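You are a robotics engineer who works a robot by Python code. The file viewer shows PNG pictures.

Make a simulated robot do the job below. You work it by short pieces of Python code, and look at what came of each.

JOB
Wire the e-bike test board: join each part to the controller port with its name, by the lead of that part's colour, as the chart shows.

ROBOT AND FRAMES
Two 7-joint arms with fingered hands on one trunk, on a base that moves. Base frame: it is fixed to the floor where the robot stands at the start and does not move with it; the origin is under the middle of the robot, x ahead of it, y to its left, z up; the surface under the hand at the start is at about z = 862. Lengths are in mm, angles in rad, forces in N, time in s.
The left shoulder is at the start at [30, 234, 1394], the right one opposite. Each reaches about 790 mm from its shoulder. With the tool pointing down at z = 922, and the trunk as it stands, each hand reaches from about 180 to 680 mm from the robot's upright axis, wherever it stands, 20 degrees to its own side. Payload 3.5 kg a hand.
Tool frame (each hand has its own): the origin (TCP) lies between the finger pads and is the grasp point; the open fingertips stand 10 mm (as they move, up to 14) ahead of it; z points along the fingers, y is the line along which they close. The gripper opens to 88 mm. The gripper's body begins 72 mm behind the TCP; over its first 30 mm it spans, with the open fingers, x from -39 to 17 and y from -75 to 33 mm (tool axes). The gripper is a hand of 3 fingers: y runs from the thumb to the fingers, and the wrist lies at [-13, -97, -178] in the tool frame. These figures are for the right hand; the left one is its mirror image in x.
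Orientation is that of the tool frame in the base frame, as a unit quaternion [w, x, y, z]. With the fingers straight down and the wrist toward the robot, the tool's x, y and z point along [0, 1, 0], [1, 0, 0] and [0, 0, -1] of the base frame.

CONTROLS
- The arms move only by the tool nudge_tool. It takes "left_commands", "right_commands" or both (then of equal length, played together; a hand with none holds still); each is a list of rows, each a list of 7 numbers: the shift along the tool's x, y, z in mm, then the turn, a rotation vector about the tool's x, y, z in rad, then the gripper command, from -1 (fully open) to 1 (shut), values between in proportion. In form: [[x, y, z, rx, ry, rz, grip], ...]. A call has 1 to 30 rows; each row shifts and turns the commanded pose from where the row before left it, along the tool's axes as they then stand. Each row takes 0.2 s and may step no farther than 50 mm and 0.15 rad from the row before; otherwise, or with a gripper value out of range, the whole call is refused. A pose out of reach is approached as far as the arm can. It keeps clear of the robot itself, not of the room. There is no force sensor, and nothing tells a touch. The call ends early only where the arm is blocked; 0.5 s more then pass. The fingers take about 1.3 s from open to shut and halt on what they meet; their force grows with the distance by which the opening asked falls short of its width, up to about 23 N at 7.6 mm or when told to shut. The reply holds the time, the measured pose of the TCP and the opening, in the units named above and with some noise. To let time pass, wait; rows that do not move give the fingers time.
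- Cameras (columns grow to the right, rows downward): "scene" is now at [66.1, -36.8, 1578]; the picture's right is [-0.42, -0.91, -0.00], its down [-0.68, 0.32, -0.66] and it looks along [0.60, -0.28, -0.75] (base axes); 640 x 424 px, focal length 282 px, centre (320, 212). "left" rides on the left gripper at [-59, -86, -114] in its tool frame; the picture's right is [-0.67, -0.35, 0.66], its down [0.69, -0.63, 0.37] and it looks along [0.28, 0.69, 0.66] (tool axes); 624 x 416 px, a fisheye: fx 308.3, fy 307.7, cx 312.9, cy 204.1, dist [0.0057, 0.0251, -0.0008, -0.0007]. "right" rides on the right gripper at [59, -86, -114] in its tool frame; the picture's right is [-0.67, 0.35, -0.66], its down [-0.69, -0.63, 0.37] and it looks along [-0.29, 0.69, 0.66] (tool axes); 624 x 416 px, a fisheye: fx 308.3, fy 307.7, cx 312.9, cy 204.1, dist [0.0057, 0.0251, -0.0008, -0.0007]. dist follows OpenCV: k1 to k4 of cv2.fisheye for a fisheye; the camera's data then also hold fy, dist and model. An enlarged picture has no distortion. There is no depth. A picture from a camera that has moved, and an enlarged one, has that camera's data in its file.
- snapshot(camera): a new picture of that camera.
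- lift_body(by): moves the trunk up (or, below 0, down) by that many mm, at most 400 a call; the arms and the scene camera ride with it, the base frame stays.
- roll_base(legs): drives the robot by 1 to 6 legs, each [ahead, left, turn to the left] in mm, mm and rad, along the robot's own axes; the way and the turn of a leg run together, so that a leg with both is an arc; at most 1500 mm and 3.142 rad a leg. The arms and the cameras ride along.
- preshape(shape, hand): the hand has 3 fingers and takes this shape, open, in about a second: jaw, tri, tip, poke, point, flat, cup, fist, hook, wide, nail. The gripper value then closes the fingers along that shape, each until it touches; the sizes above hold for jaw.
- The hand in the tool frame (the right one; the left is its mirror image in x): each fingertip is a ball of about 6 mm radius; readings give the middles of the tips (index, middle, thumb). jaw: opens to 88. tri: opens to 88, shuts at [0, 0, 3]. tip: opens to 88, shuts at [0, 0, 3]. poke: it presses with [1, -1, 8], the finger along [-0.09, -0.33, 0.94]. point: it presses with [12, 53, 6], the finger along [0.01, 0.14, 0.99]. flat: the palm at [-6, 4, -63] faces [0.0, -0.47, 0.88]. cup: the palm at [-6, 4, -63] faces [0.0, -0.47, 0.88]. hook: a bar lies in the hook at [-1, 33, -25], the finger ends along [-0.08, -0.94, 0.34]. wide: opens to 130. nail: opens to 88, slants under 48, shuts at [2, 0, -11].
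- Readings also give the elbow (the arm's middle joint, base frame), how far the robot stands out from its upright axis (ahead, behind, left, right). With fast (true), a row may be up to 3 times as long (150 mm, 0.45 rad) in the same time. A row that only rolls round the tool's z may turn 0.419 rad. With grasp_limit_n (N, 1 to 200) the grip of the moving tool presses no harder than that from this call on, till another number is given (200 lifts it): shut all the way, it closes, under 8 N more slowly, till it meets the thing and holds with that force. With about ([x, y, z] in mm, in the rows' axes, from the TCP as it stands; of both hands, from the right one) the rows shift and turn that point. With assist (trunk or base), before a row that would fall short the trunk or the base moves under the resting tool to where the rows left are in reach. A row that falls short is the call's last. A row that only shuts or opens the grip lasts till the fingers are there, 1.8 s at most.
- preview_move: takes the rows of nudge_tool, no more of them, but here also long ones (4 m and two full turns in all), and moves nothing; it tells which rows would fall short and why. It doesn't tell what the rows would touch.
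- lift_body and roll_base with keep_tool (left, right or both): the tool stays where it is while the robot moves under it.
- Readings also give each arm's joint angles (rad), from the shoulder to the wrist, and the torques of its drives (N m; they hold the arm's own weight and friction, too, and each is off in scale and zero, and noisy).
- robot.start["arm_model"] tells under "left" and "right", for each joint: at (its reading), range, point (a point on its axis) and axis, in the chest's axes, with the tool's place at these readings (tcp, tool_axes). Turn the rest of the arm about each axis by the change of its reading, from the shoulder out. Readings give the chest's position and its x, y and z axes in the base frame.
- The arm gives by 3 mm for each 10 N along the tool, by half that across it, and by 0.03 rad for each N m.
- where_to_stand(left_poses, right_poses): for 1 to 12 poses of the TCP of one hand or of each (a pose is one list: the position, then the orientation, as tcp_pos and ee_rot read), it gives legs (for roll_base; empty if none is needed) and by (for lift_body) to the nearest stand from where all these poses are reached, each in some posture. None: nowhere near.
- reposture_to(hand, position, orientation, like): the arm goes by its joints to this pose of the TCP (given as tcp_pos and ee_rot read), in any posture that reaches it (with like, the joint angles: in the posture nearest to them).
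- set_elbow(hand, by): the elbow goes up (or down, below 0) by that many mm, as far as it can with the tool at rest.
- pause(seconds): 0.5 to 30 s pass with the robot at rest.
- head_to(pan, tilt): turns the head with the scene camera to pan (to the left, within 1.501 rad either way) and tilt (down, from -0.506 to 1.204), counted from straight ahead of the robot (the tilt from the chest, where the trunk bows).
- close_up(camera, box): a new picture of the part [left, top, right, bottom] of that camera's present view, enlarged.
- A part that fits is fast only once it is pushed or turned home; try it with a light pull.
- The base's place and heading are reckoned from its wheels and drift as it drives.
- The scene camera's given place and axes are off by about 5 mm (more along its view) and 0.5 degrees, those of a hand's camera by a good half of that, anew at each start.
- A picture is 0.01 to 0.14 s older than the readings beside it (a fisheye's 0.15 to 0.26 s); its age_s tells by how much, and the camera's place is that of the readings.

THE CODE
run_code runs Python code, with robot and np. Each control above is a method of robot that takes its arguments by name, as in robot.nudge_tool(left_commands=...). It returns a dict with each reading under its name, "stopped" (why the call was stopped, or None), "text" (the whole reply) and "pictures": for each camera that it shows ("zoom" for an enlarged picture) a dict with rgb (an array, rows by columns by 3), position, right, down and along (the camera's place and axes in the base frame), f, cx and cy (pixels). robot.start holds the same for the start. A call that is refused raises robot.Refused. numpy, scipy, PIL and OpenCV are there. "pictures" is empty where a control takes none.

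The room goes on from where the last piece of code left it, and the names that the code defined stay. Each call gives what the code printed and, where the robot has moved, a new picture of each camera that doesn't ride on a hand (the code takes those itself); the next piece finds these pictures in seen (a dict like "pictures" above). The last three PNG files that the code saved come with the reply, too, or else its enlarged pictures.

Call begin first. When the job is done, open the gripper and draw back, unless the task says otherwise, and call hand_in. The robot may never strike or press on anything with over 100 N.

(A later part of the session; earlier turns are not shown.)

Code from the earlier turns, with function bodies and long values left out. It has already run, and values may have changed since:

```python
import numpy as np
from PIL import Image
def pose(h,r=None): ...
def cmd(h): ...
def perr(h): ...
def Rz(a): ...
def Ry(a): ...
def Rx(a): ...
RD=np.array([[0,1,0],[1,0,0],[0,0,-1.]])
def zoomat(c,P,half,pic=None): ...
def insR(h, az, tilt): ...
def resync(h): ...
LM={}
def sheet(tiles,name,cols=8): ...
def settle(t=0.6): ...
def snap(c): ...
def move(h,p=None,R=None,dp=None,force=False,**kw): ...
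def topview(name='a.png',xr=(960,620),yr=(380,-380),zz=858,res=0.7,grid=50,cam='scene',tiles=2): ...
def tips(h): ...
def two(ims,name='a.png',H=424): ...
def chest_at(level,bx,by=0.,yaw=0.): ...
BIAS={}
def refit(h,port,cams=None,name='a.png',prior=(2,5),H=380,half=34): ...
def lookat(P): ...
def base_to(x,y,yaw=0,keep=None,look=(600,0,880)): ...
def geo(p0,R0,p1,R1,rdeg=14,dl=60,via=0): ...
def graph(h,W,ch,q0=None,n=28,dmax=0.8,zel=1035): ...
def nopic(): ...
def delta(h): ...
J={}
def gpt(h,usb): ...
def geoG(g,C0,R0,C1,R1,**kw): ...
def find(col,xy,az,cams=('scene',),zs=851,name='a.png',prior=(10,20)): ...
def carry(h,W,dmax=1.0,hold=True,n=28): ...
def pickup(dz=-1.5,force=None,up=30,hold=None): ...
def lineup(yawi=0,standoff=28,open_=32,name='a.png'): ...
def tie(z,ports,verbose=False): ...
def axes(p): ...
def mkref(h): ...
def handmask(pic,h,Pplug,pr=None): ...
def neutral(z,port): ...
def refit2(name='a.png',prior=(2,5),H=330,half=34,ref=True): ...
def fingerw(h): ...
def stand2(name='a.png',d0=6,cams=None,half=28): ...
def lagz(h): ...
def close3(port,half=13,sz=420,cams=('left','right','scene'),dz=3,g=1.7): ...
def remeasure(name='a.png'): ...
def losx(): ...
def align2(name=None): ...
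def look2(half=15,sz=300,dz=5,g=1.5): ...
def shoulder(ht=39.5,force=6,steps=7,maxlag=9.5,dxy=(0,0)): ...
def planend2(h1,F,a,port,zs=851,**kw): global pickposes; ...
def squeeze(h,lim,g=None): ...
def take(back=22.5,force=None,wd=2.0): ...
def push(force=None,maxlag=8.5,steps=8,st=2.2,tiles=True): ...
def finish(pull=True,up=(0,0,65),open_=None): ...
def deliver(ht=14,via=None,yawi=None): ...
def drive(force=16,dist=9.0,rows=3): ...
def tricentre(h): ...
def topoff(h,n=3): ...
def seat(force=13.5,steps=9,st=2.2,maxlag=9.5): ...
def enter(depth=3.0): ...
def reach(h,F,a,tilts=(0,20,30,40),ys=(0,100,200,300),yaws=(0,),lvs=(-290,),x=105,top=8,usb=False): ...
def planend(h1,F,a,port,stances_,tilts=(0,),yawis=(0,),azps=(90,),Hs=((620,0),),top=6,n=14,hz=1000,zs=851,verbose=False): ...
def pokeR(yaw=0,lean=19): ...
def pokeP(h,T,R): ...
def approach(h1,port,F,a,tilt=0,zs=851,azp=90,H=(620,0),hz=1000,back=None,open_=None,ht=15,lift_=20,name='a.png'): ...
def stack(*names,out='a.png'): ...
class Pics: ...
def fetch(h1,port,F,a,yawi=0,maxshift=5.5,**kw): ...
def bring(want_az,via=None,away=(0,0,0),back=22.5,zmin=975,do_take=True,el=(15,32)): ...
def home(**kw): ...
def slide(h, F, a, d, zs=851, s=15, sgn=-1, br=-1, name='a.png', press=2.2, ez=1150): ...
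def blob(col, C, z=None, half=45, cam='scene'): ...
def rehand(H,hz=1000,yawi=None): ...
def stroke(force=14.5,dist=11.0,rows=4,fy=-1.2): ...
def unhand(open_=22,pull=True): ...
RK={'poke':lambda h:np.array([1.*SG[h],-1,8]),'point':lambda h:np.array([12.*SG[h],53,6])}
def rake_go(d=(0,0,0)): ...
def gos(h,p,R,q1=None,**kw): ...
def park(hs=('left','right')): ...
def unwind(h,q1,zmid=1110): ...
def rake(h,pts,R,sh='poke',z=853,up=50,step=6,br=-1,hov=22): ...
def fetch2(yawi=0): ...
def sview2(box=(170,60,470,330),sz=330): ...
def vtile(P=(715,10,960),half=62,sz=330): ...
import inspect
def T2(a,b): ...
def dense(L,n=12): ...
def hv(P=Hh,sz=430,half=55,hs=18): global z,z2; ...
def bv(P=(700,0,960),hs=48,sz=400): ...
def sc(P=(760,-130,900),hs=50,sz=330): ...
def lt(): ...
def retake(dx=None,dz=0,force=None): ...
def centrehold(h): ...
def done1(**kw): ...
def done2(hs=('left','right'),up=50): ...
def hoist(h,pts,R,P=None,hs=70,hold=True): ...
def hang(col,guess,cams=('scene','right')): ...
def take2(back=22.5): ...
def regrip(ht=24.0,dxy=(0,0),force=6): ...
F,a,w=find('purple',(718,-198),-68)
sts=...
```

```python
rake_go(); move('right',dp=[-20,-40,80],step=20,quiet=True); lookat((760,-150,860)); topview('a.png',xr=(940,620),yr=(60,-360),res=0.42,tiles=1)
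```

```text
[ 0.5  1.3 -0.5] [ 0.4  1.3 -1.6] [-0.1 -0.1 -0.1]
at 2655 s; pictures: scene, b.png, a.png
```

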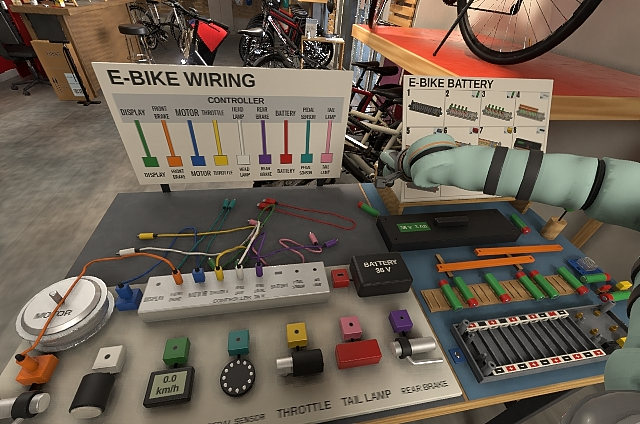

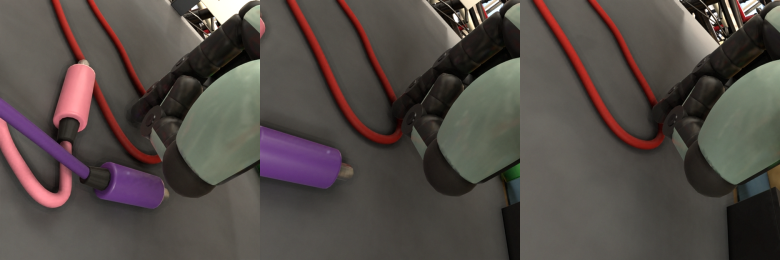

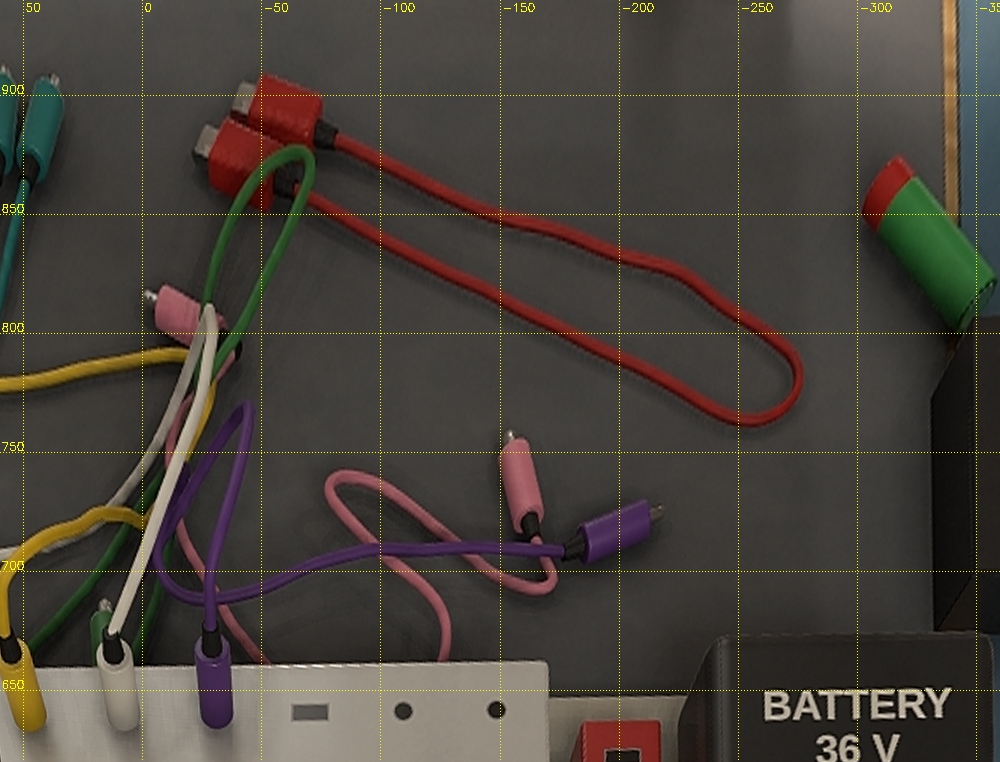

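```python
F,a,w=find('purple',(718,-198),-68)
planend('right',F,a,'p_purple',[(x_,y_,0,-250) for x_ in (20,40) for y_ in (-160,-200,-240)],tilts=(0,15),yawis=(-30,-50),azps=(90,),Hs=((510,-190),),top=8,hz=1010)
ch=chest_at(-250,30,-200,0); Rh=Rx(30)@RD
W=geo(np.array([720,-200,930.]),Rz(20)@RD,np.array([620,-170,1200.]),Rh)+geo(np.array([620,-170,1200.]),Rh,np.array([460,-110,1260.]),Rh)+geo(np.array([460,-110,1260.]),Rh,np.array([450,-150,1080.]),Rh)+geo(np.array([450,-150,1080.]),Rh,np.array([510,-182,1002.]),Rx(45)@RD)
path,c=graph('right',W,ch,dmax=0.8); print(c,None if not path else [q.round(1) for q in path[::3]])
```

```text
purple front [ 722.12 -210.01  857.78] az -67.1 el -0.1 w [0.92 0.39 0.  ]
0 bad 
3.3 (20, -160, 0, -250) tilt 15 azp 90 (510, -190) yawi -30 2.1 1.2 [ 0.9  1.4 -0.9  0.9] [ 1.1 -1.   2.2] [ 2.1  1.1 -1.1  2.3] [ 1.7  1.3 -1.4  1.7]
3.4 (20, -160, 0, -250) tilt 15 azp 90 (510, -190) yawi -50 2.1 1.3 [ 0.9  1.4 -0.9  0.9] [ 1.1 -1.   2.2] [ 2.1  1.1 -0.9  2.4] [ 1.7  1.4 -1.1  1.2]
3.5 (20, -160, 0, -250) tilt 0 azp 90 (510, -190) yawi -30 2.3 1.2 [ 0.8  1.5 -0.9  0.7] [ 1.1 -1.   2.2] [ 2.1  1.1 -1.1  2.3] [ 1.7  1.3 -1.4  1.7]
3.6 (20, -160, 0, -250) tilt 0 azp 90 (510, -190) yawi -50 2.3 1.3 [ 0.8  1.5 -0.9  0.7] [ 1.1 -1.   2.2] [ 2.1  1.1 -0.9  2.4] [ 1.7  1.4 -1.1  1.2]
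3.6 (20, -200, 0, -250) tilt 15 azp 90 (510, -190) yawi -30 2.1 1.5 [ 0.7  1.4 -0.9  0.9] [ 1.1 -1.1  2.3] [ 2.2  1.2 -1.   2.2] [ 1.8  1.3 -1.4  1.7]
3.7 (20, -200, 0, -250) tilt 15 azp 90 (510, -190) yawi -50 2.1 1.6 [ 0.7  1.4 -0.9  0.9] [ 1.1 -1.1  2.3] [ 2.2  1.2 -1.   2.2] [ 1.8  1.3 -1.1  1.1]
3.8 (20, -200, 0, -250) tilt 0 azp 90 (510, -190) yawi -30 2.3 1.5 [ 0.7  1.5 -0.9  0.7] [ 1.1 -1.1  2.3] [ 2.2  1.2 -1.   2.2] [ 1.8  1.3 -1.4  1.7]
3.9 (20, -200, 0, -250) tilt 0 azp 90 (510, -190) yawi -50 2.3 1.6 [ 0.7  1.5 -0.9  0.7] [ 1.1 -1.1  2.3] [ 2.2  1.2 -1.   2.2] [ 1.8  1.3 -1.1  1.1]
2.3533694261168754 [array([ 1.6,  0.5, -1.1,  1.1,  1.5, -1.3,  1.1]), array([ 1.9,  0.7, -1.1,  1.4,  1.8, -1.5,  1.6]), array([ 2.1,  0.8, -1.1,  1.6,  1.9, -1.6,  2. ]), array([ 2.1,  0.8, -1.1,  1.9,  2. , -1.7,  2.4]), array([ 1.8,  0.8, -1.1,  2.2,  1.6, -1.7,  2.5])]
at 2655 s; pictures: a.png
```

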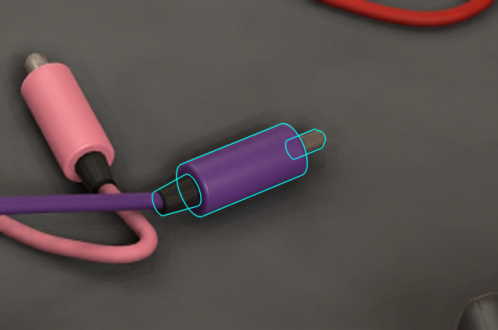

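```python
park(('right',)); base_to(70,-180,0,look=(600,-150,880))
PC=Pics()
d=approach('right','p_purple',F,a,H=(510,-190),hz=1010); PC.add(); assert d<5
ok=pickup(); PC.add(); PC.done(); print(ok)
```

```text
reloc shift [0.29 0.87] deg -0.09 res [0.51 0.47 0.27 0.27 0.37]
stance [  68.1 -178.6    0.1 -251. ]
clear [('batt', 25), ('ctrl', 40), ('board', 46)] q [ 1.6  0.6 -1.5  1.2  1.4 -0.9  1. ]
purple front [ 721.49 -210.2   857.78] az -67.7 el 0.0 w [ 0.93  0.38 -0.  ]
shift [-0.6 -0.2 -0. ] score 122
tips z [854.8 883.9 856.8] gap 19.8 [[3.9, 7.7, -10.7], [-7.1, -1.9, -49.3], [1.9, -12.1, -11.8]]
True
at 2682 s; pictures: scene, c.png
```

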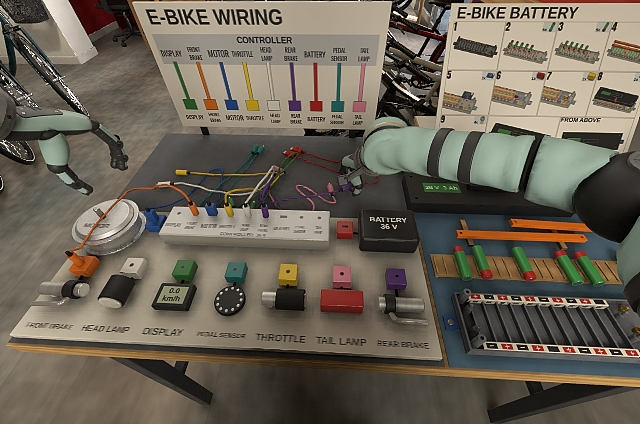

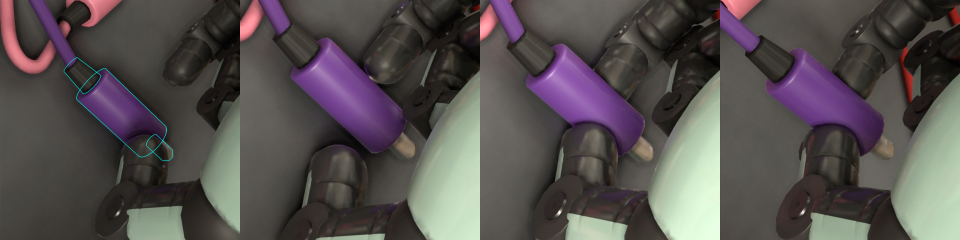

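```python
Rh=Rx(25)@RD
carry('right',geo(*cmd('right'),np.array([690,-200,1080.]),Rz(10)@Rx(12)@RD,dl=50))
base_to(15,-180,0,look=(560,-100,900)); resync('right'); lookat((560,-100,980))
hoist('right',[(600,-170,1200),(450,-130,1240),(420,-140,1150),(430,-170,1060)],Rh,P=(560,-100,980),hs=95)
```

```text
reloc shift [0.64 0.4 ] deg -0.01 res [0.56 0.6  0.26 0.33 0.38]
stance [  12.3 -184.7    0.3 -251. ]
gap 18.8 [ 2.06  1.   -1.43  2.32  1.57 -1.37  2.49]
at 2708 s; pictures: scene, a.png
```

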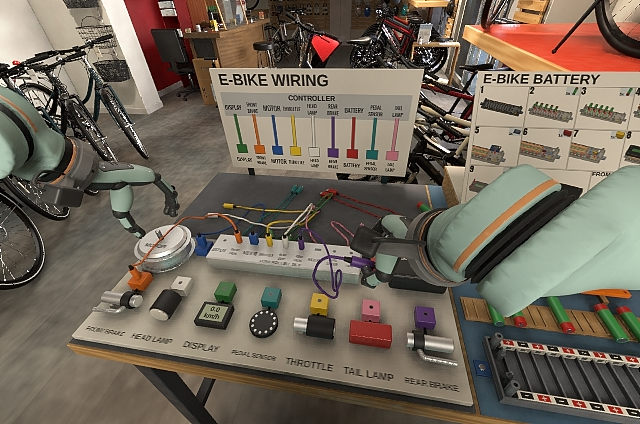

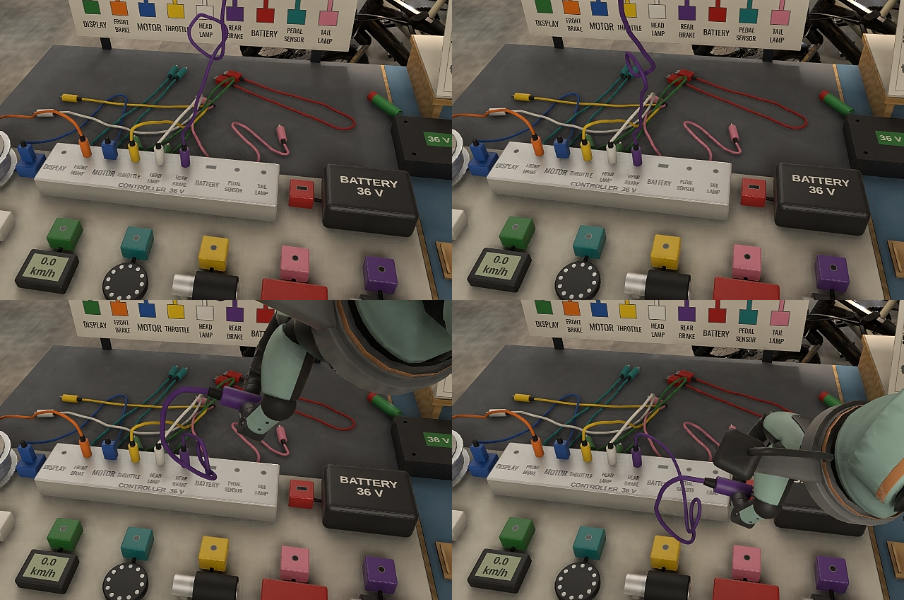

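```python
def present2(yawi):
    PC=Pics(); h=J['h1']; usb=J['usb']
    try:
        lookat(J['Hc']-[0,0,50]); g=gpt(h,usb); p,R=cmd(h); carry(h,geoG(g,p+R@g,R,J['Hc'],insR(h,J['azp'],45),rdeg=16))
        BIAS.pop(h,None); refit(h,'c_white',cams=(h,'scene'),prior=(3,12),H=300); PC.add()
        if not usb: delta(h)
        lineup(yawi); PC.add()
    finally: PC.done()
present2(-30)
```

```text
held [ -4.6  -1.1 -13. ] [-0.97 -0.01 -0.24] | a [-0.02 -0.86 -0.51] tip-port [ -97.4 -207.2  104. ]  ties [None, None]
pinch 8.5 behind front, outward -0.4, pivot -14.0 deg, gap 18.8
take posture [ 1.3  1.1 -1.1  2.2  0.9 -0.8  2.3] [('ctrl', 116), ('batt', 119), ('p_pink', 124)]
h2 camera says [ 3.1 -0.   0. ] [ 0.05  0.01 -0.01]
at 2723 s; pictures: scene, c.png
```

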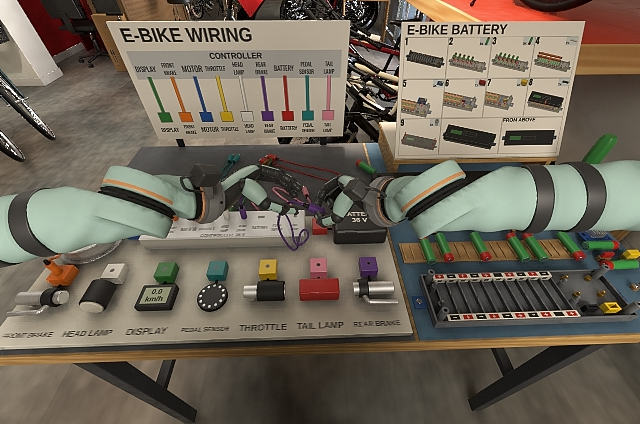

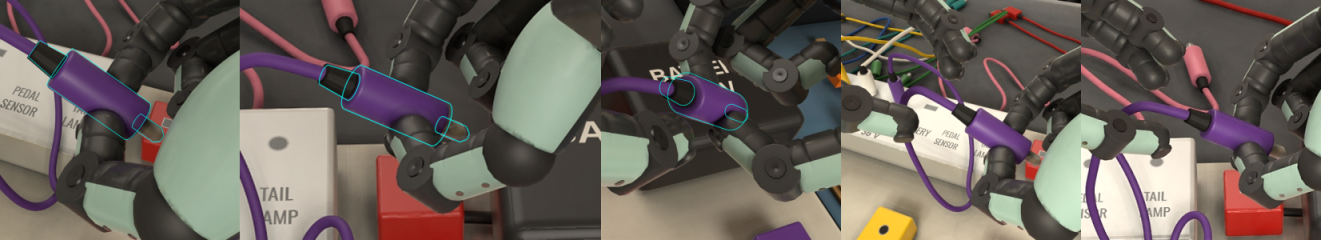

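```python
take2()
```

```text
[[-6.8, 5.4, 4.2], [7.5, 5.1, 4.2], [0.2, -14.7, 3.1]] gap 19.9 w 3.6
centre [ 0.2 -3.4  3.8]
at 2729 s; pictures: scene, b.png
```

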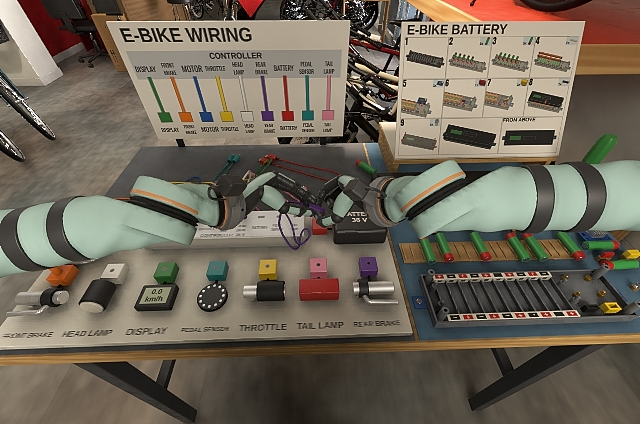

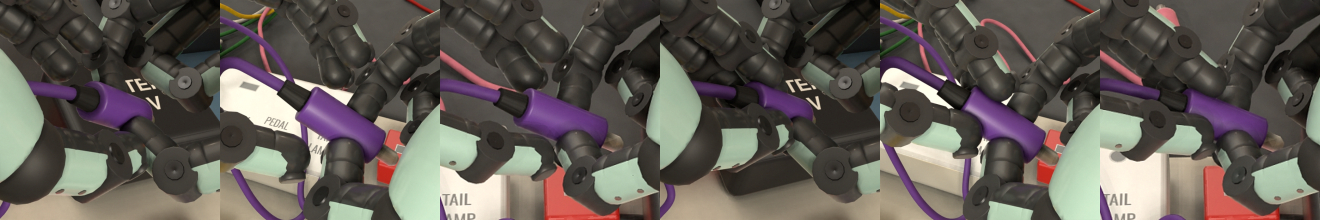

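```python
bring(285,do_take=False,away=(20,-150,40))
```

```text
held [ 0.7  2.3 27.7] [0.02 0.09 1.  ] | a [ 0.07 -0.85 -0.53] tip-port [ -93.4 -207.9  102.5]  ties [None, None]
clear at seat [('part_purple', 29), ('batt', 30), ('nb_pack', 52)]
observer right [ 569. -366. 1009.] view from [ 0.01 -0.85  0.52] dist 255 35
held [-2.1 -3.  24.9] [-0.11  0.01  0.99] | lean [-8.  -4.1] tip-port [-5.5  0.4 17.1]  ties [[0.4, 0.5, 0.2], [-0.3, 0.5, 0.8]]
left at [ 496.8  -287.18  925.6 ] w 5.1 q [ 1.73  0.41 -1.37  1.72  1.38 -1.56  1.68] elbow [ 401.   45. 1134.]
held [-1.7 -3.  24.2] [-0.11  0.    0.99] | lean [-0.2  0.2] tip-port [-0.3 -0.4  7. ]  ties [None, [-0.2, 0.6, 0.9]]
left at [ 497.01 -285.72  919.7 ] w 5.1 q [ 1.72  0.41 -1.38  1.72  1.36 -1.56  1.68] elbow [ 401.   46. 1133.]
held [-2.7 -2.1 24.6] [-0.1   0.01  0.99] | lean [ 0.7 -0.3] tip-port [ 0.4 -0.5  0.7]  ties [None, [-0.5, 0.7, 1.0]]
entered: lag [-0.64 -0.87  0.12]
[[-7.4, 5.5, 2.6], [7.7, 5.1, 4.0], [0.7, -13.4, 2.0]]
at 2757 s; pictures: scene, c.png
```

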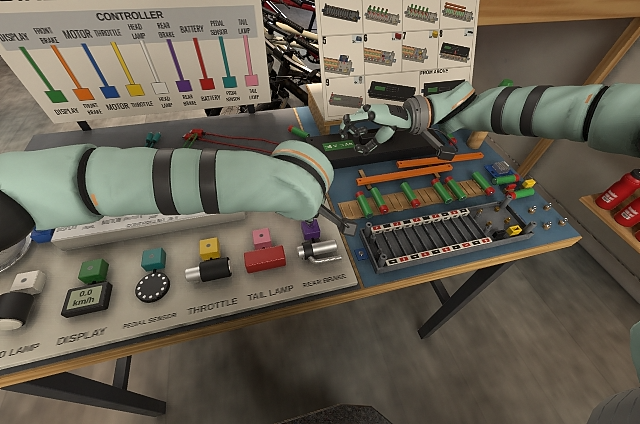

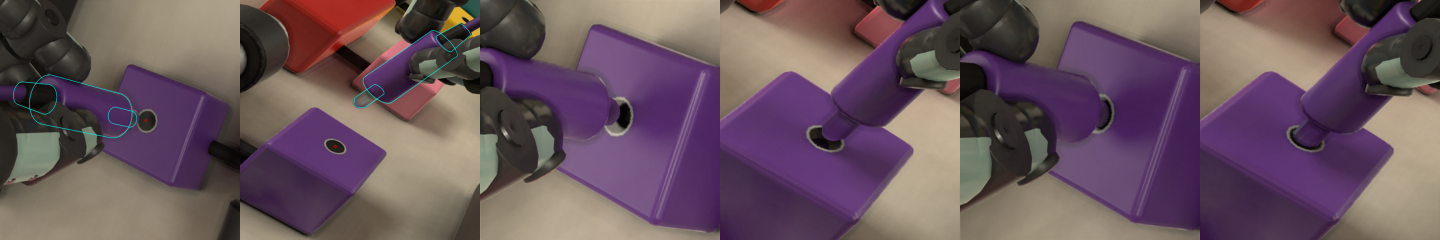

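```python
def hit(pre=1.5,**kw):
    h=J['h2']
    if pre: move(h,dp=[0,0,-pre],step=3,quiet=True)
    t0=look2(sz=300); stroke(**kw); settle(0.5); t1=look2(sz=300); Image.fromarray(np.hstack([t0,t1])).save('a.png')
hit()
```

```text
height 21.1 lag 1.9 top [-1.3 -0.1] [[-7.6, 4.0, 2.6], [7.9, 4.9, 2.6], [-1.1, -11.2, 2.0]]
at 2759 s; pictures: scene, a.png
```

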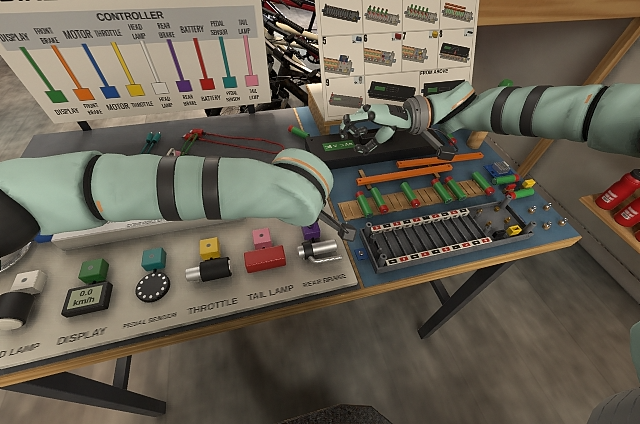

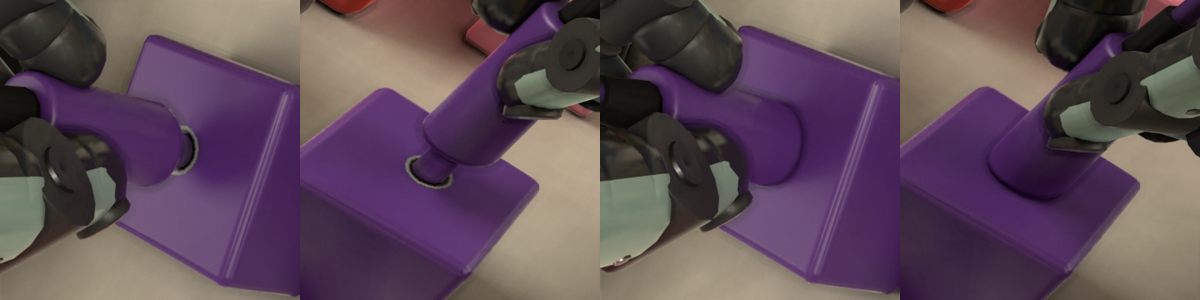

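```python
move('left',dp=[0,0,-2.5],step=3,quiet=True); settle(0.5); print(lagz('left'),pose('left')[0][2]-LM['p_purple'][2]); done1()
```

```text
6.219553454078664 22.919276157490685
pull lag -1.8
front over the socket -1.7, off [-0.6  2.8] lean [ 3.4 -0.9]
d -1.6606884147236087
at 2769 s; pictures: scene, a.png
```

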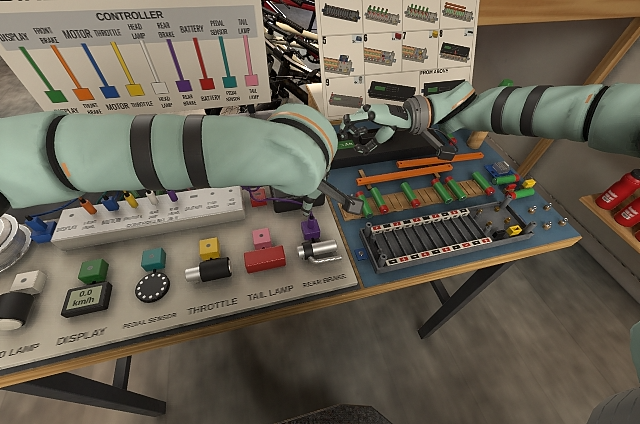

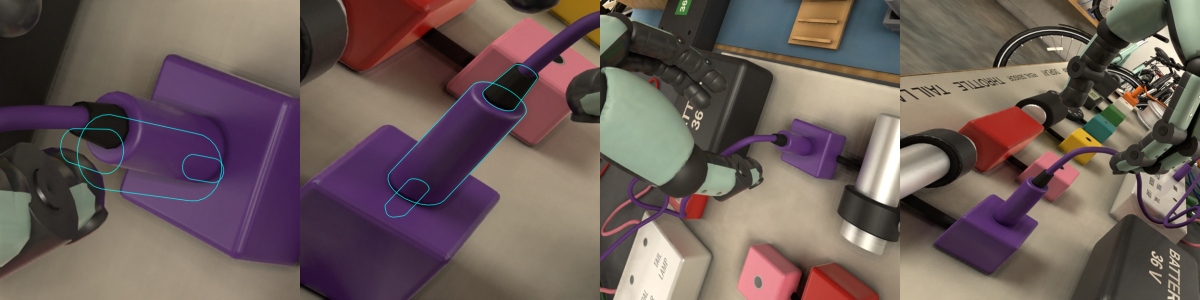

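```python
done2(); base_to(80,0,0,look=(620,0,880)); lookat((680,0,870)); topview('a.png',xr=(940,440),yr=(340,-340),res=0.6,tiles=2)
```

```text
8 ['c_blue', 'c_orange', 'c_purple', 'c_white', 'c_yellow', 'p_blue', 'p_orange', 'p_purple']
reloc shift [ 0.28 -1.35] deg 0.06 res [0.07 0.09 0.14 0.04 0.06]
stance [  84.1    3.     0.  -255. ]
at 2791 s; pictures: scene, a.png
```

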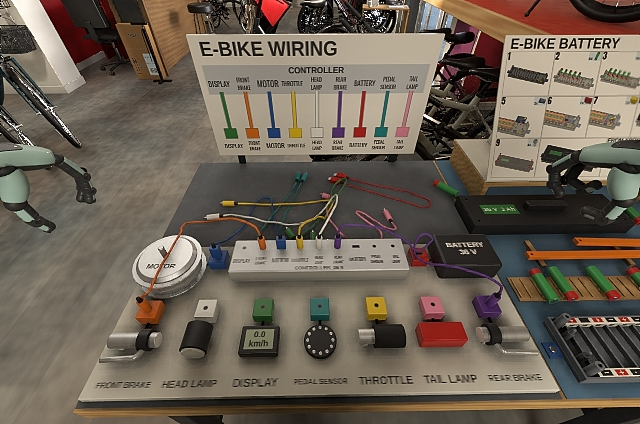

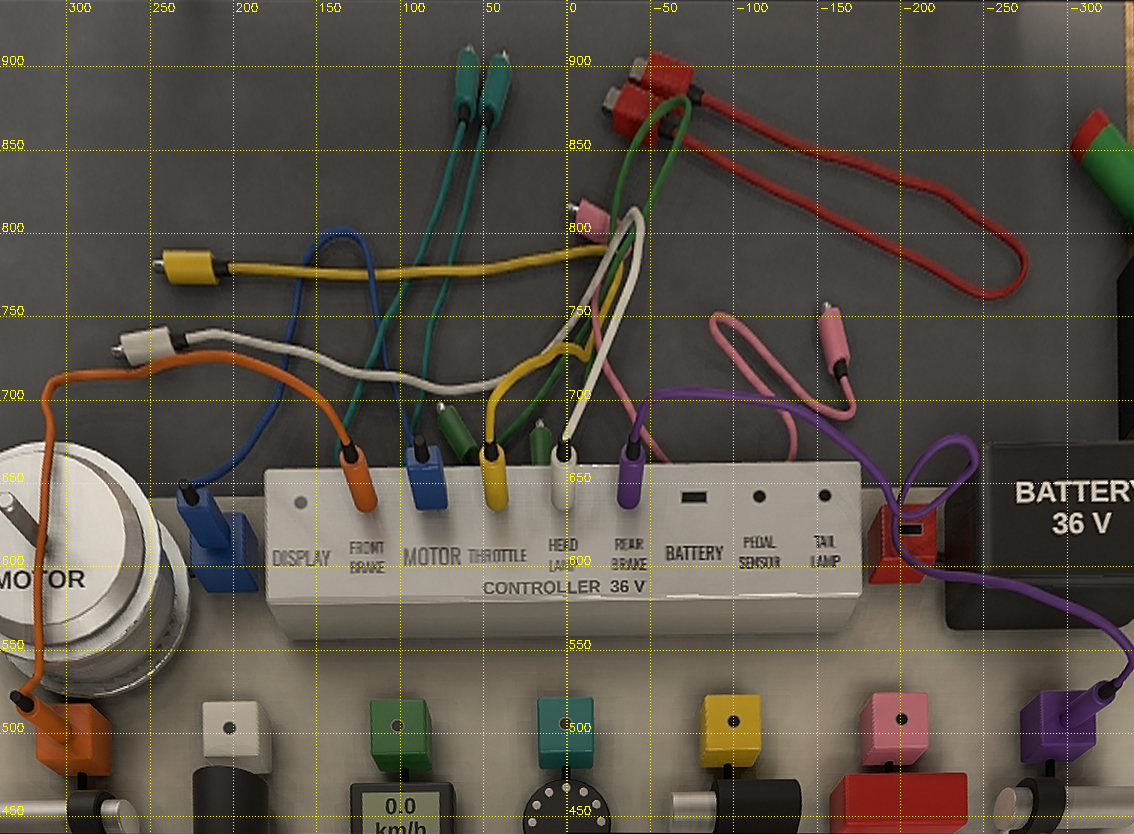

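```python
lookat((600,-150,900)); p=snap('scene'); z=zoomat('scene',(590,-160,920),62,p); r=snap('right'); z2=zoomat('right',(590,-160,920),130,r)
two([z['rgb'],z2['rgb']],'a.png',H=520); s1=z['rgb'].shape[0]/520; s2=z2['rgb'].shape[0]/520
```

```text
at 2792 s; pictures: scene, a.png
```

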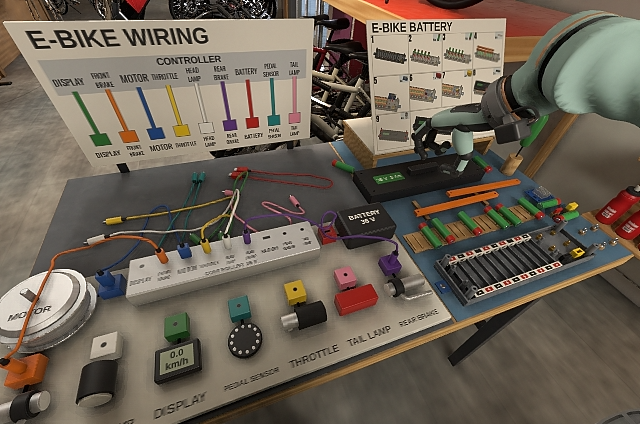

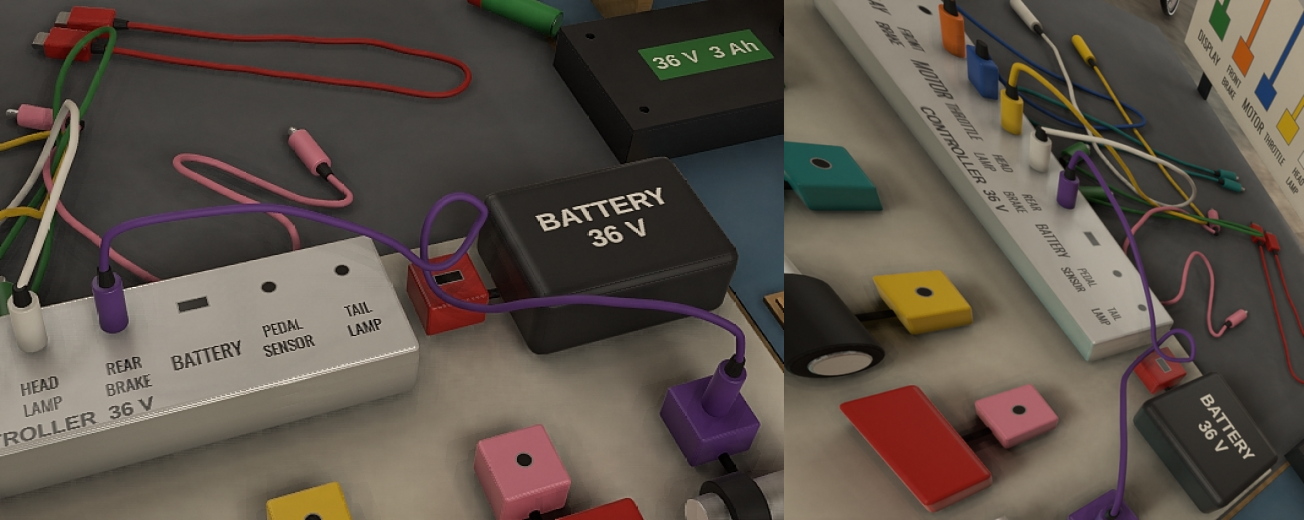

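```python
B1=dense([(1072,165),(1082,153),(1100,180),(1122,225),(1143,280),(1152,320),(1160,350),(1180,360)]); B2=dense([(1185,332),(1160,337),(1135,360),(1123,390),(1123,450),(1115,515)]); B3=dense([(1180,360),(1193,350),(1192,338),(1185,332),(1160,337)])
for B,A in ((B1,[(125,225),(190,213),(250,208),(310,215),(370,238),(415,260),(450,265)]),(B3,[(480,220),(465,197),(430,215)]),(B2,[(425,260),(445,297),(500,305),(580,299),(660,303),(720,312)])):
    for a_ in A:
        rs=[T2(a_,b) for b in B]; i=int(np.argmin([r_[1][0] for r_ in rs])); print(a_,rs[i][0].round(0),rs[i][1][0])
nopic()
```

```text
(125, 225) [607. -45. 959.] 1.03
(190, 213) [596. -71. 971.] 0.02
(250, 208) [571. -91. 993.] 0.14
(310, 215) [ 595. -122.  956.] 0.02
(370, 238) [ 599. -151.  929.] 0.2
(415, 260) [ 598. -173.  908.] 0.17
(450, 265) [ 592. -189.  907.] 0.61
(480, 220) [ 601. -206.  923.] 0.07
(465, 197) [ 606. -200.  935.] 0.04
(430, 215) [ 625. -191.  907.] 0.09
(425, 260) [ 598. -179.  907.] 0.12
(445, 297) [ 582. -184.  897.] 0.26
(500, 305) [ 558. -200.  912.] 0.17
(580, 299) [ 532. -223.  940.] 0.53
(660, 303) [ 513. -251.  947.] 0.54
(720, 312) [ 498. -269.  954.] 0.65
at 2792 s; pictures: a.png
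```

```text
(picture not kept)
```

```python
print(RK['point']('right'))
rake('right',[(628,-150),(590,-150),(550,-150),(518,-152)],Rz(20)@Ry(-14)@RD,sh='point',z=910,up=75,hov=45)
```

```text
[12. 53.  6.]
Traceback (most recent call last):
  File "code357", line 2, in <module>
    rake('right',[(628,-150),(590,-150),(550,-150),(518,-152)],Rz(20)@Ry(-14)@RD,sh='point',z=910,up=75,hov=45)
    ~~~~^^^^^^^^^^^^^^^^^^^^^^^^^^^^^^^^^^^^^^^^^^^^^^^^^^^^^^^^^^^^^^^^^^^^^^^^^^^^^^^^^^^^^^^^^^^^^^^^^^^^^^^
  File "code253", line 3, in rake
    W=[(Pz(pts[0]+[0,0,up+50]),R),(Pz(pts[0]+[0,0,up]),R)]+[(Pz(p),R) for p in pts]; path,c=graph(h,W,chest(),dmax=0.5); assert path,c
                                                                                                                                ^^^^
AssertionError: ('unreachable', 4)
at 2792 s; pictures: none, as the robot has not moved
```

```python
base_to(15,0,0,look=(600,-60,890))
for R_ in (Rz(20)@Ry(-14)@RD,Rz(20)@Ry(-4)@RD,Rz(40)@Ry(-4)@RD):
    try:
        rake('right',[(628,-150),(590,-150),(550,-150),(518,-152)],R_,sh='point',z=910,up=75,hov=45); break
    except AssertionError as e: print(repr(e))
two([np.array(Image.open('a.png')),zoomat('scene',(590,-150,930),35)['rgb']],'a.png',H=380)
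```

```text
reloc shift [ 0.46 -0.05] deg -0.02 res [0.08 0.23 0.21 0.07 0.15]
stance [  12.3    2.2   -0.2 -255. ]
clear [('ctrl', 25), ('ctrl', 25), ('p_pink', 35), ('p_pink', 36)] [ 1.2  1.2 -1.2  2.   0.9 -0.9  1.3]
at 2804 s; pictures: scene, a.png
```

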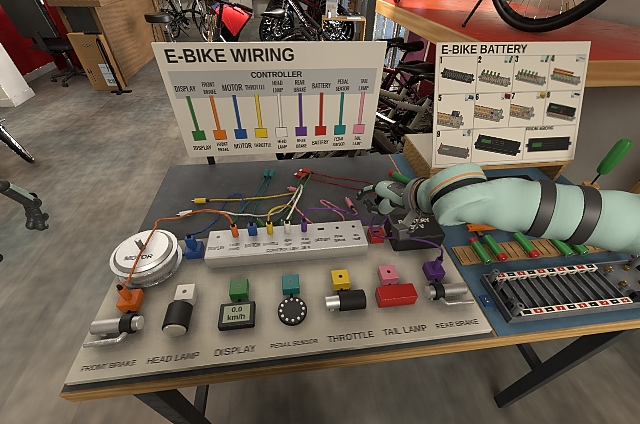

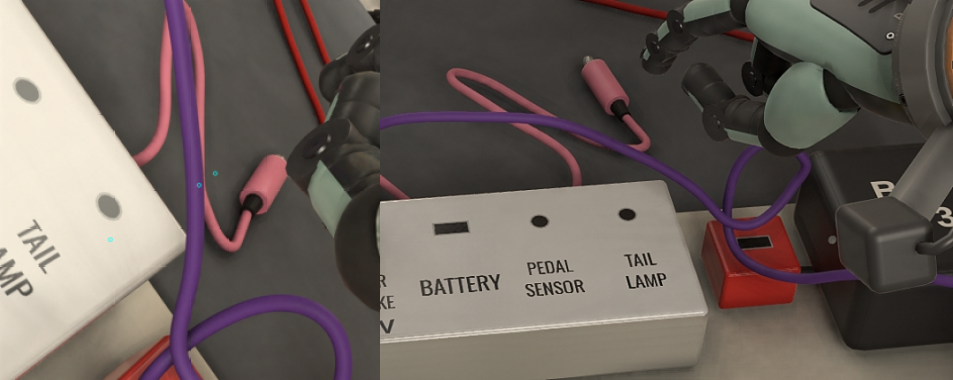

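```python
print(tips('right'))
h,R,pts,e,up,step,g=J['rk']; T=[]
for i,p_ in enumerate(pts):
    move(h,p_-R@g-e,step=5,quiet=True,force=True); settle(0.5); T.append(sc((570,-150,920),hs=42,sz=280)); print(perr(h)[0].round(1),end=' ')
    if np.linalg.norm(perr(h)[0])>5: print('blocked'); break
sheet(T,'a.png',2)
```

```text
[[ 628.8  -150.68  961.04]
 [ 570.27 -193.72  994.72]
 [ 598.23 -158.26  977.04]]
[ 0.6 -0.7  0.4] [ 1.  -0.  -0.1] [ 1.5  0.4 -0.4] [ 0.9 -0.8  0.2]
at 2815 s; pictures: scene, a.png
```

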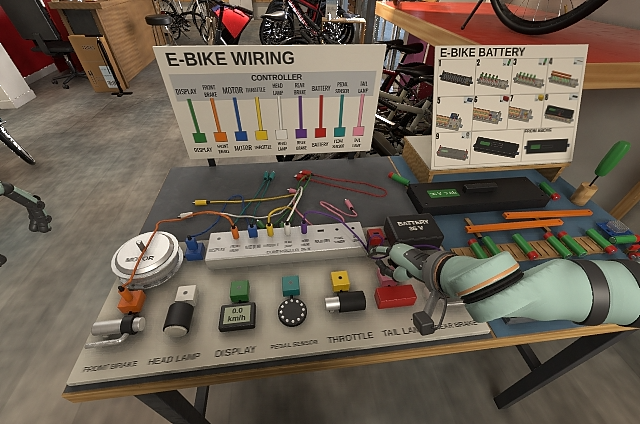

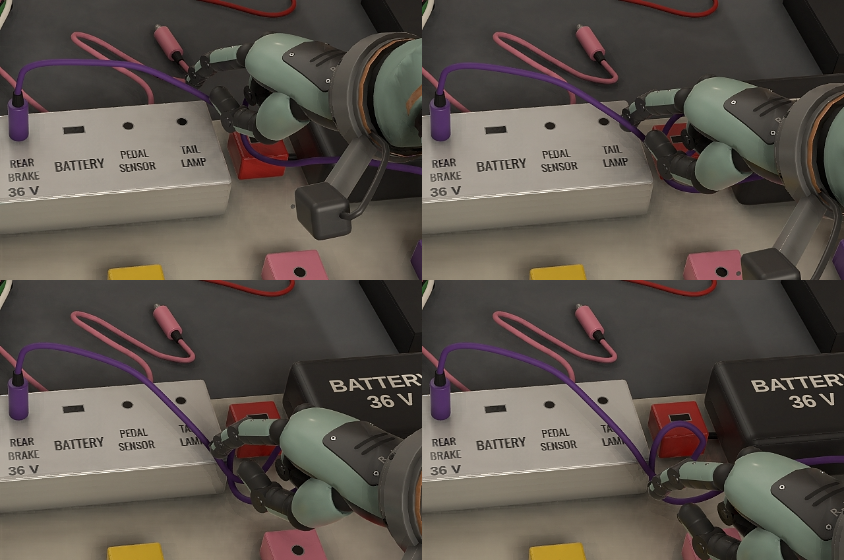

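```python
move('right',dp=[6,0,12],step=5,quiet=True,force=True); move('right',dp=[0,-10,70],step=10,quiet=True,force=True); settle(1.0); t0=sc((570,-150,920),hs=48,sz=380)
move('right',dp=[-10,-90,50],step=25,quiet=True); settle(0.5); t1=sc((570,-150,920),hs=48,sz=380); Image.fromarray(np.hstack([t0,t1])).save('a.png')
```

```text
at 2820 s; pictures: scene, a.png
```

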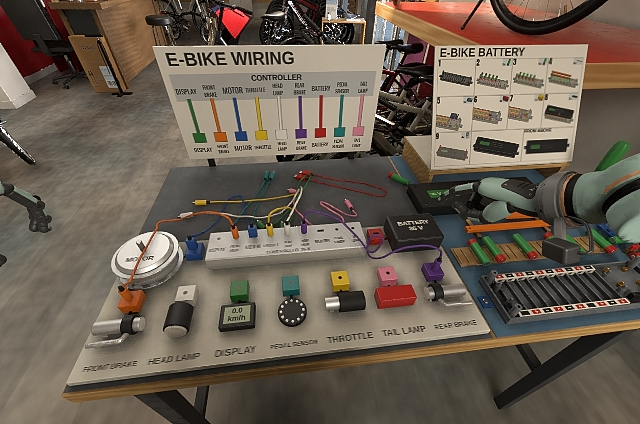

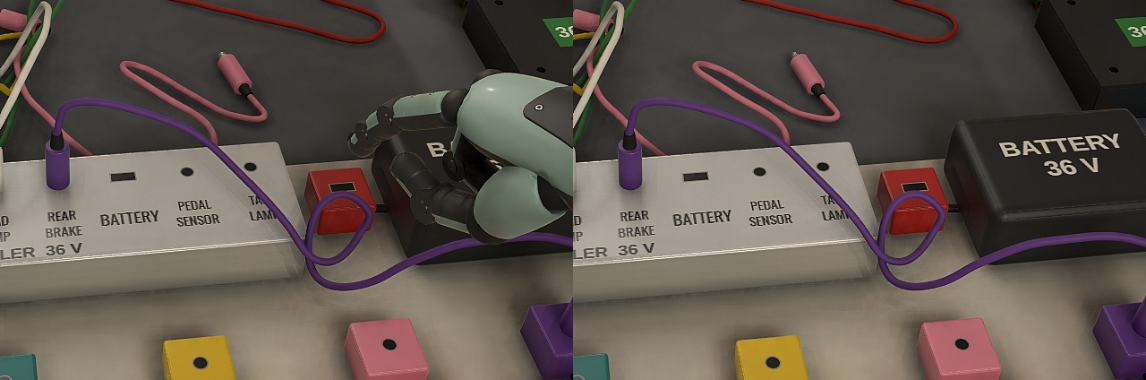

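```python
park(('right',)); base_to(70,180,0,look=(620,150,880))
F,a,w=find('white',(733,250),100)
planend('left',F,a,'p_white',[(x_,y_,0,-250) for x_ in (20,) for y_ in (60,100,140,180)],tilts=(0,15),yawis=(30,0),azps=(90,),Hs=((500,130),),top=8,hz=1010)
```

```text
reloc shift [-0.47 -0.52] deg 0.07 res [0.49 0.46 0.28 0.25 0.31]
stance [  70.2  176.1   -0.  -251. ]
white front [730.26 264.29 857.8 ] az 100.5 el -0.0 w [-0.98 -0.18  0.  ]
0 bad 
2.8 (20, 60, 0, -250) tilt 0 azp 90 (500, 130) yawi 30 1.8 1.1 [ 1.   1.3 -1.1  1.3] [ 1.1 -0.9  2.1] [ 2.1  1.  -1.   2.5] [ 1.7  1.3 -1.4  1.7]
3.1 (20, 60, 0, -250) tilt 15 azp 90 (500, 130) yawi 30 2.1 1.1 [ 0.9  1.4 -1.2  1.4] [ 1.1 -0.9  2.1] [ 2.1  1.  -1.   2.5] [ 1.7  1.3 -1.4  1.7]
3.1 (20, 100, 0, -250) tilt 0 azp 90 (500, 130) yawi 30 1.6 1.5 [ 1.   1.3 -1.1  1.4] [ 1.1 -1.   2.2] [ 2.2  1.1 -1.1  2.3] [ 1.8  1.3 -1.4  1.7]
3.2 (20, 60, 0, -250) tilt 0 azp 90 (500, 130) yawi 0 1.8 1.4 [ 1.   1.3 -1.1  1.3] [ 1.1 -0.9  2.1] [ 2.1  1.1 -1.2  2.4] [ 1.6  1.5 -1.9  2.3]
3.4 (20, 100, 0, -250) tilt 0 azp 90 (500, 130) yawi 0 1.6 1.9 [ 1.   1.3 -1.1  1.4] [ 1.1 -1.   2.2] [ 2.2  1.1 -1.1  2.3] [ 1.7  1.5 -1.9  2.4]
3.4 (20, 100, 0, -250) tilt 15 azp 90 (500, 130) yawi 30 1.9 1.5 [ 0.8  1.4 -1.3  1.4] [ 1.1 -1.   2.2] [ 2.2  1.1 -1.1  2.3] [ 1.8  1.3 -1.4  1.7]
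3.4 (20, 140, 0, -250) tilt 0 azp 90 (500, 130) yawi 30 1.3 2.1 [ 0.9  1.4 -1.1  1.5] [ 1.1 -1.1  2.3] [ 2.2  1.2 -1.2  2.1] [ 1.9  1.3 -1.4  1.7]
3.5 (20, 60, 0, -250) tilt 15 azp 90 (500, 130) yawi 0 2.1 1.4 [ 0.9  1.4 -1.2  1.4] [ 1.1 -0.9  2.1] [ 2.1  1.1 -1.2  2.4] [ 1.6  1.5 -1.9  2.3]
at 2827 s; pictures: scene, a.png
```

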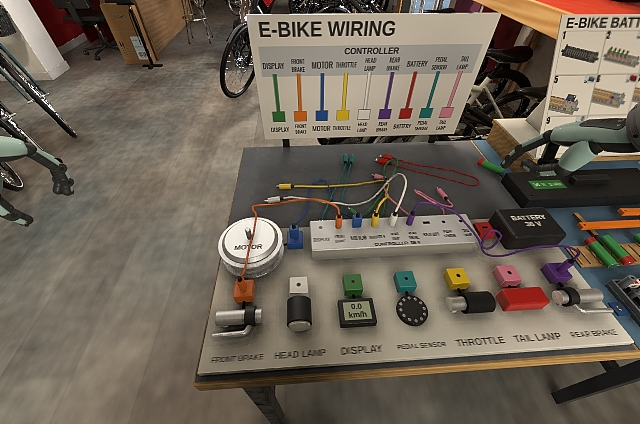

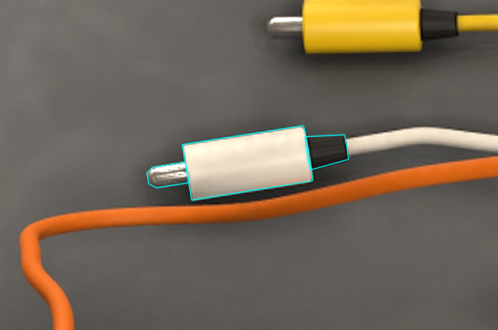

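```python
d=approach('left','p_white',F,a,H=(500,130),hz=1010,open_=22); print(d)
two([np.array(Image.open('a.png')),zoomat('left',J['F'],100)['rgb'],zoomat('scene',J['F'],25)['rgb']],'a.png',H=360)
```

```text
clear [('motor', 17), ('plug_p_blue', 43), ('shaft', 44)] q [ 1.6  0.6 -1.5  1.2  1.3 -1.3  1.8]
white front [730.   263.85 857.77] az 100.6 el -0.0 w [-0.98 -0.18  0.  ]
shift [-0.3 -0.4 -0. ] score 99
0.5144124705754917
at 2838 s; pictures: scene, a.png
```

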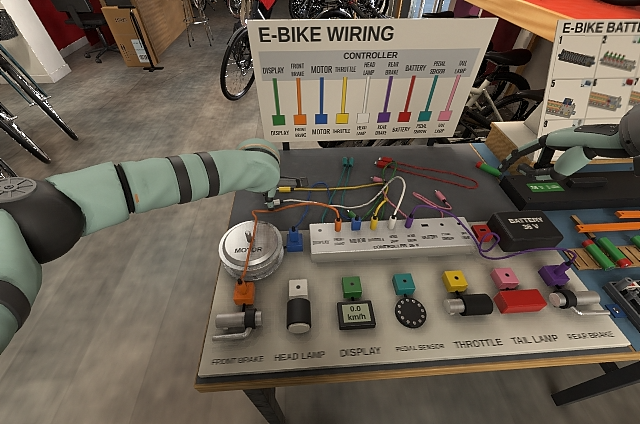

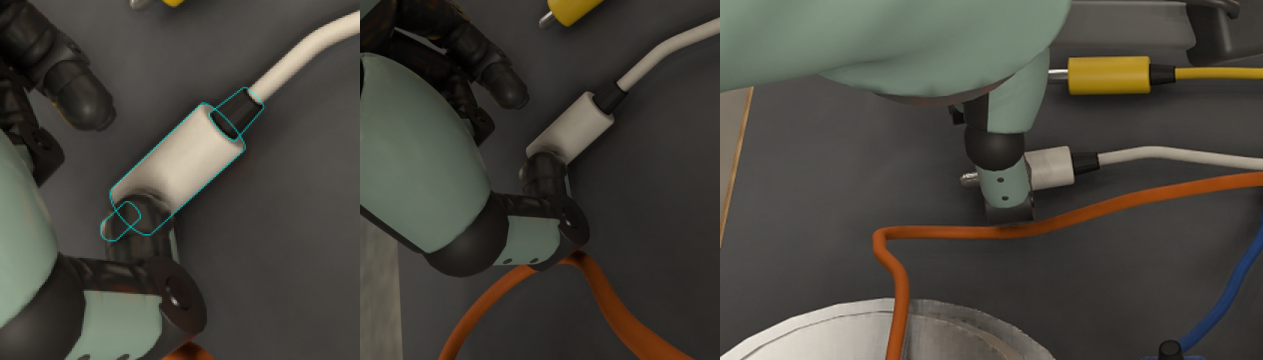

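```python
PC=Pics(); ok=pickup(); PC.add(); assert ok
Rh=Rx(-25)@RD
carry('left',geo(*cmd('left'),np.array([715,235,1090.]),Rz(5)@Rx(-12)@RD,dl=50))
base_to(15,90,0,look=(560,60,900)); resync('left'); lookat((560,80,980))
hoist('left',[(610,110,1230),(450,90,1250),(420,110,1150),(430,135,1060)],Rh,P=(560,80,980),hs=95); PC.add(); PC.done(H=400)
```

```text
tips z [855.8 884.4 855.8] gap 19.7 [[-3.6, 8.5, -10.8], [6.6, -1.9, -48.9], [-1.2, -11.2, -11.9]]
reloc shift [0.14 0.43] deg -0.01 res [0.23 0.32 0.17 0.09 0.17]
stance [  14.8   90.5   -0.  -240. ]
gap 19.1 [ 1.67  1.12 -1.07  2.4   1.62 -1.57  2.35]
at 2871 s; pictures: scene, c.png
```

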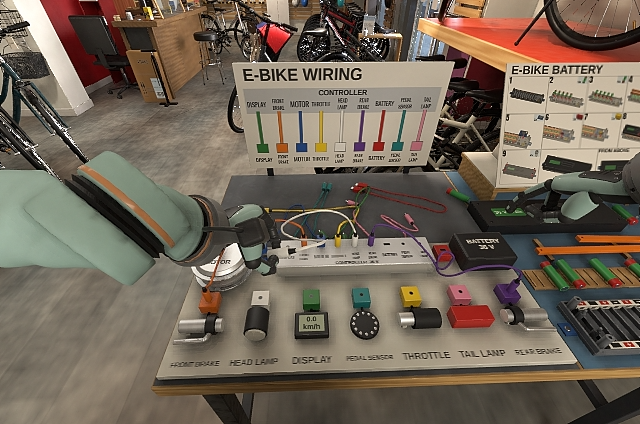

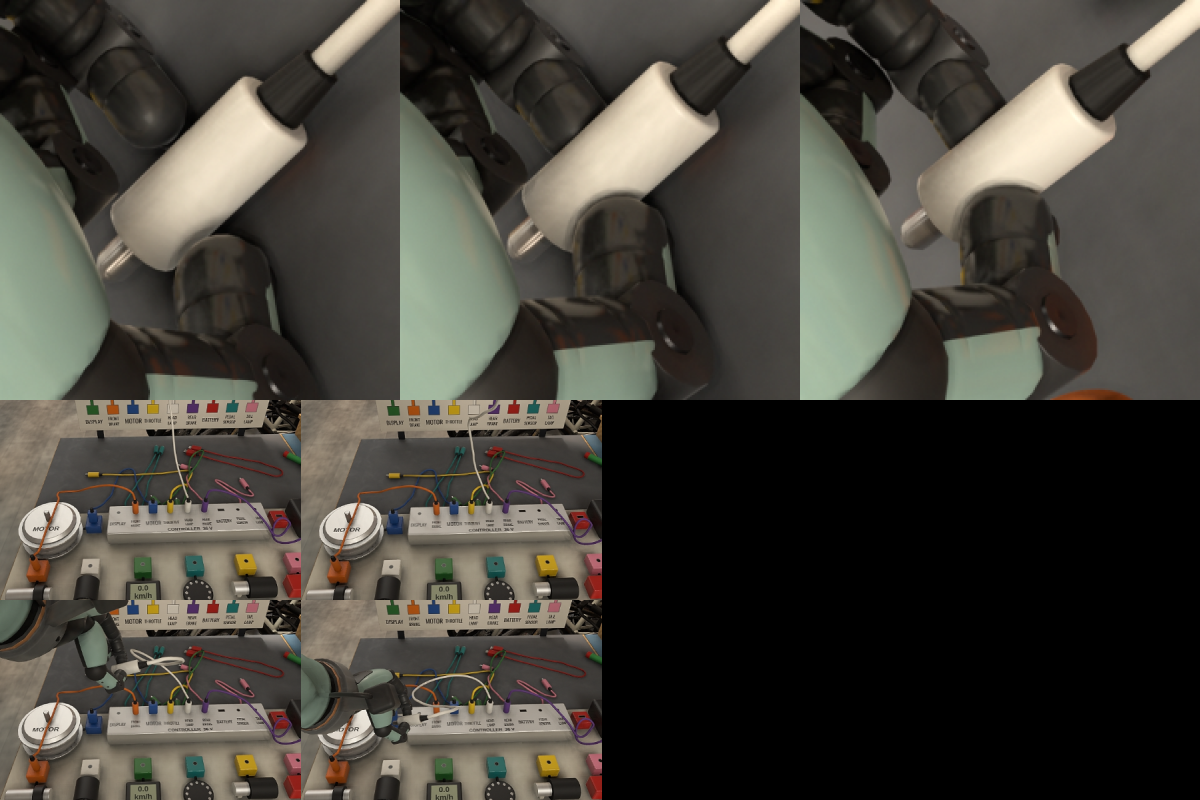

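```python
present2(30)
```

```text
held [  6.4  -0.5 -15.9] [ 0.96  0.01 -0.27] | a [ 0.01  0.87 -0.49] tip-port [-107.4  145.5  105.3]  ties [None, None]
pinch 9.2 behind front, outward -3.1, pivot -15.6 deg, gap 19.0
take posture [ 1.3  1.  -1.2  2.2  0.7 -0.8  2.5] [('plug_c_orange', 108), ('plug_c_blue', 108), ('part_white', 115)]
h2 camera says [-0.4  2.7  2.1] [0.03 0.04 0.08]
at 2886 s; pictures: scene, c.png
```

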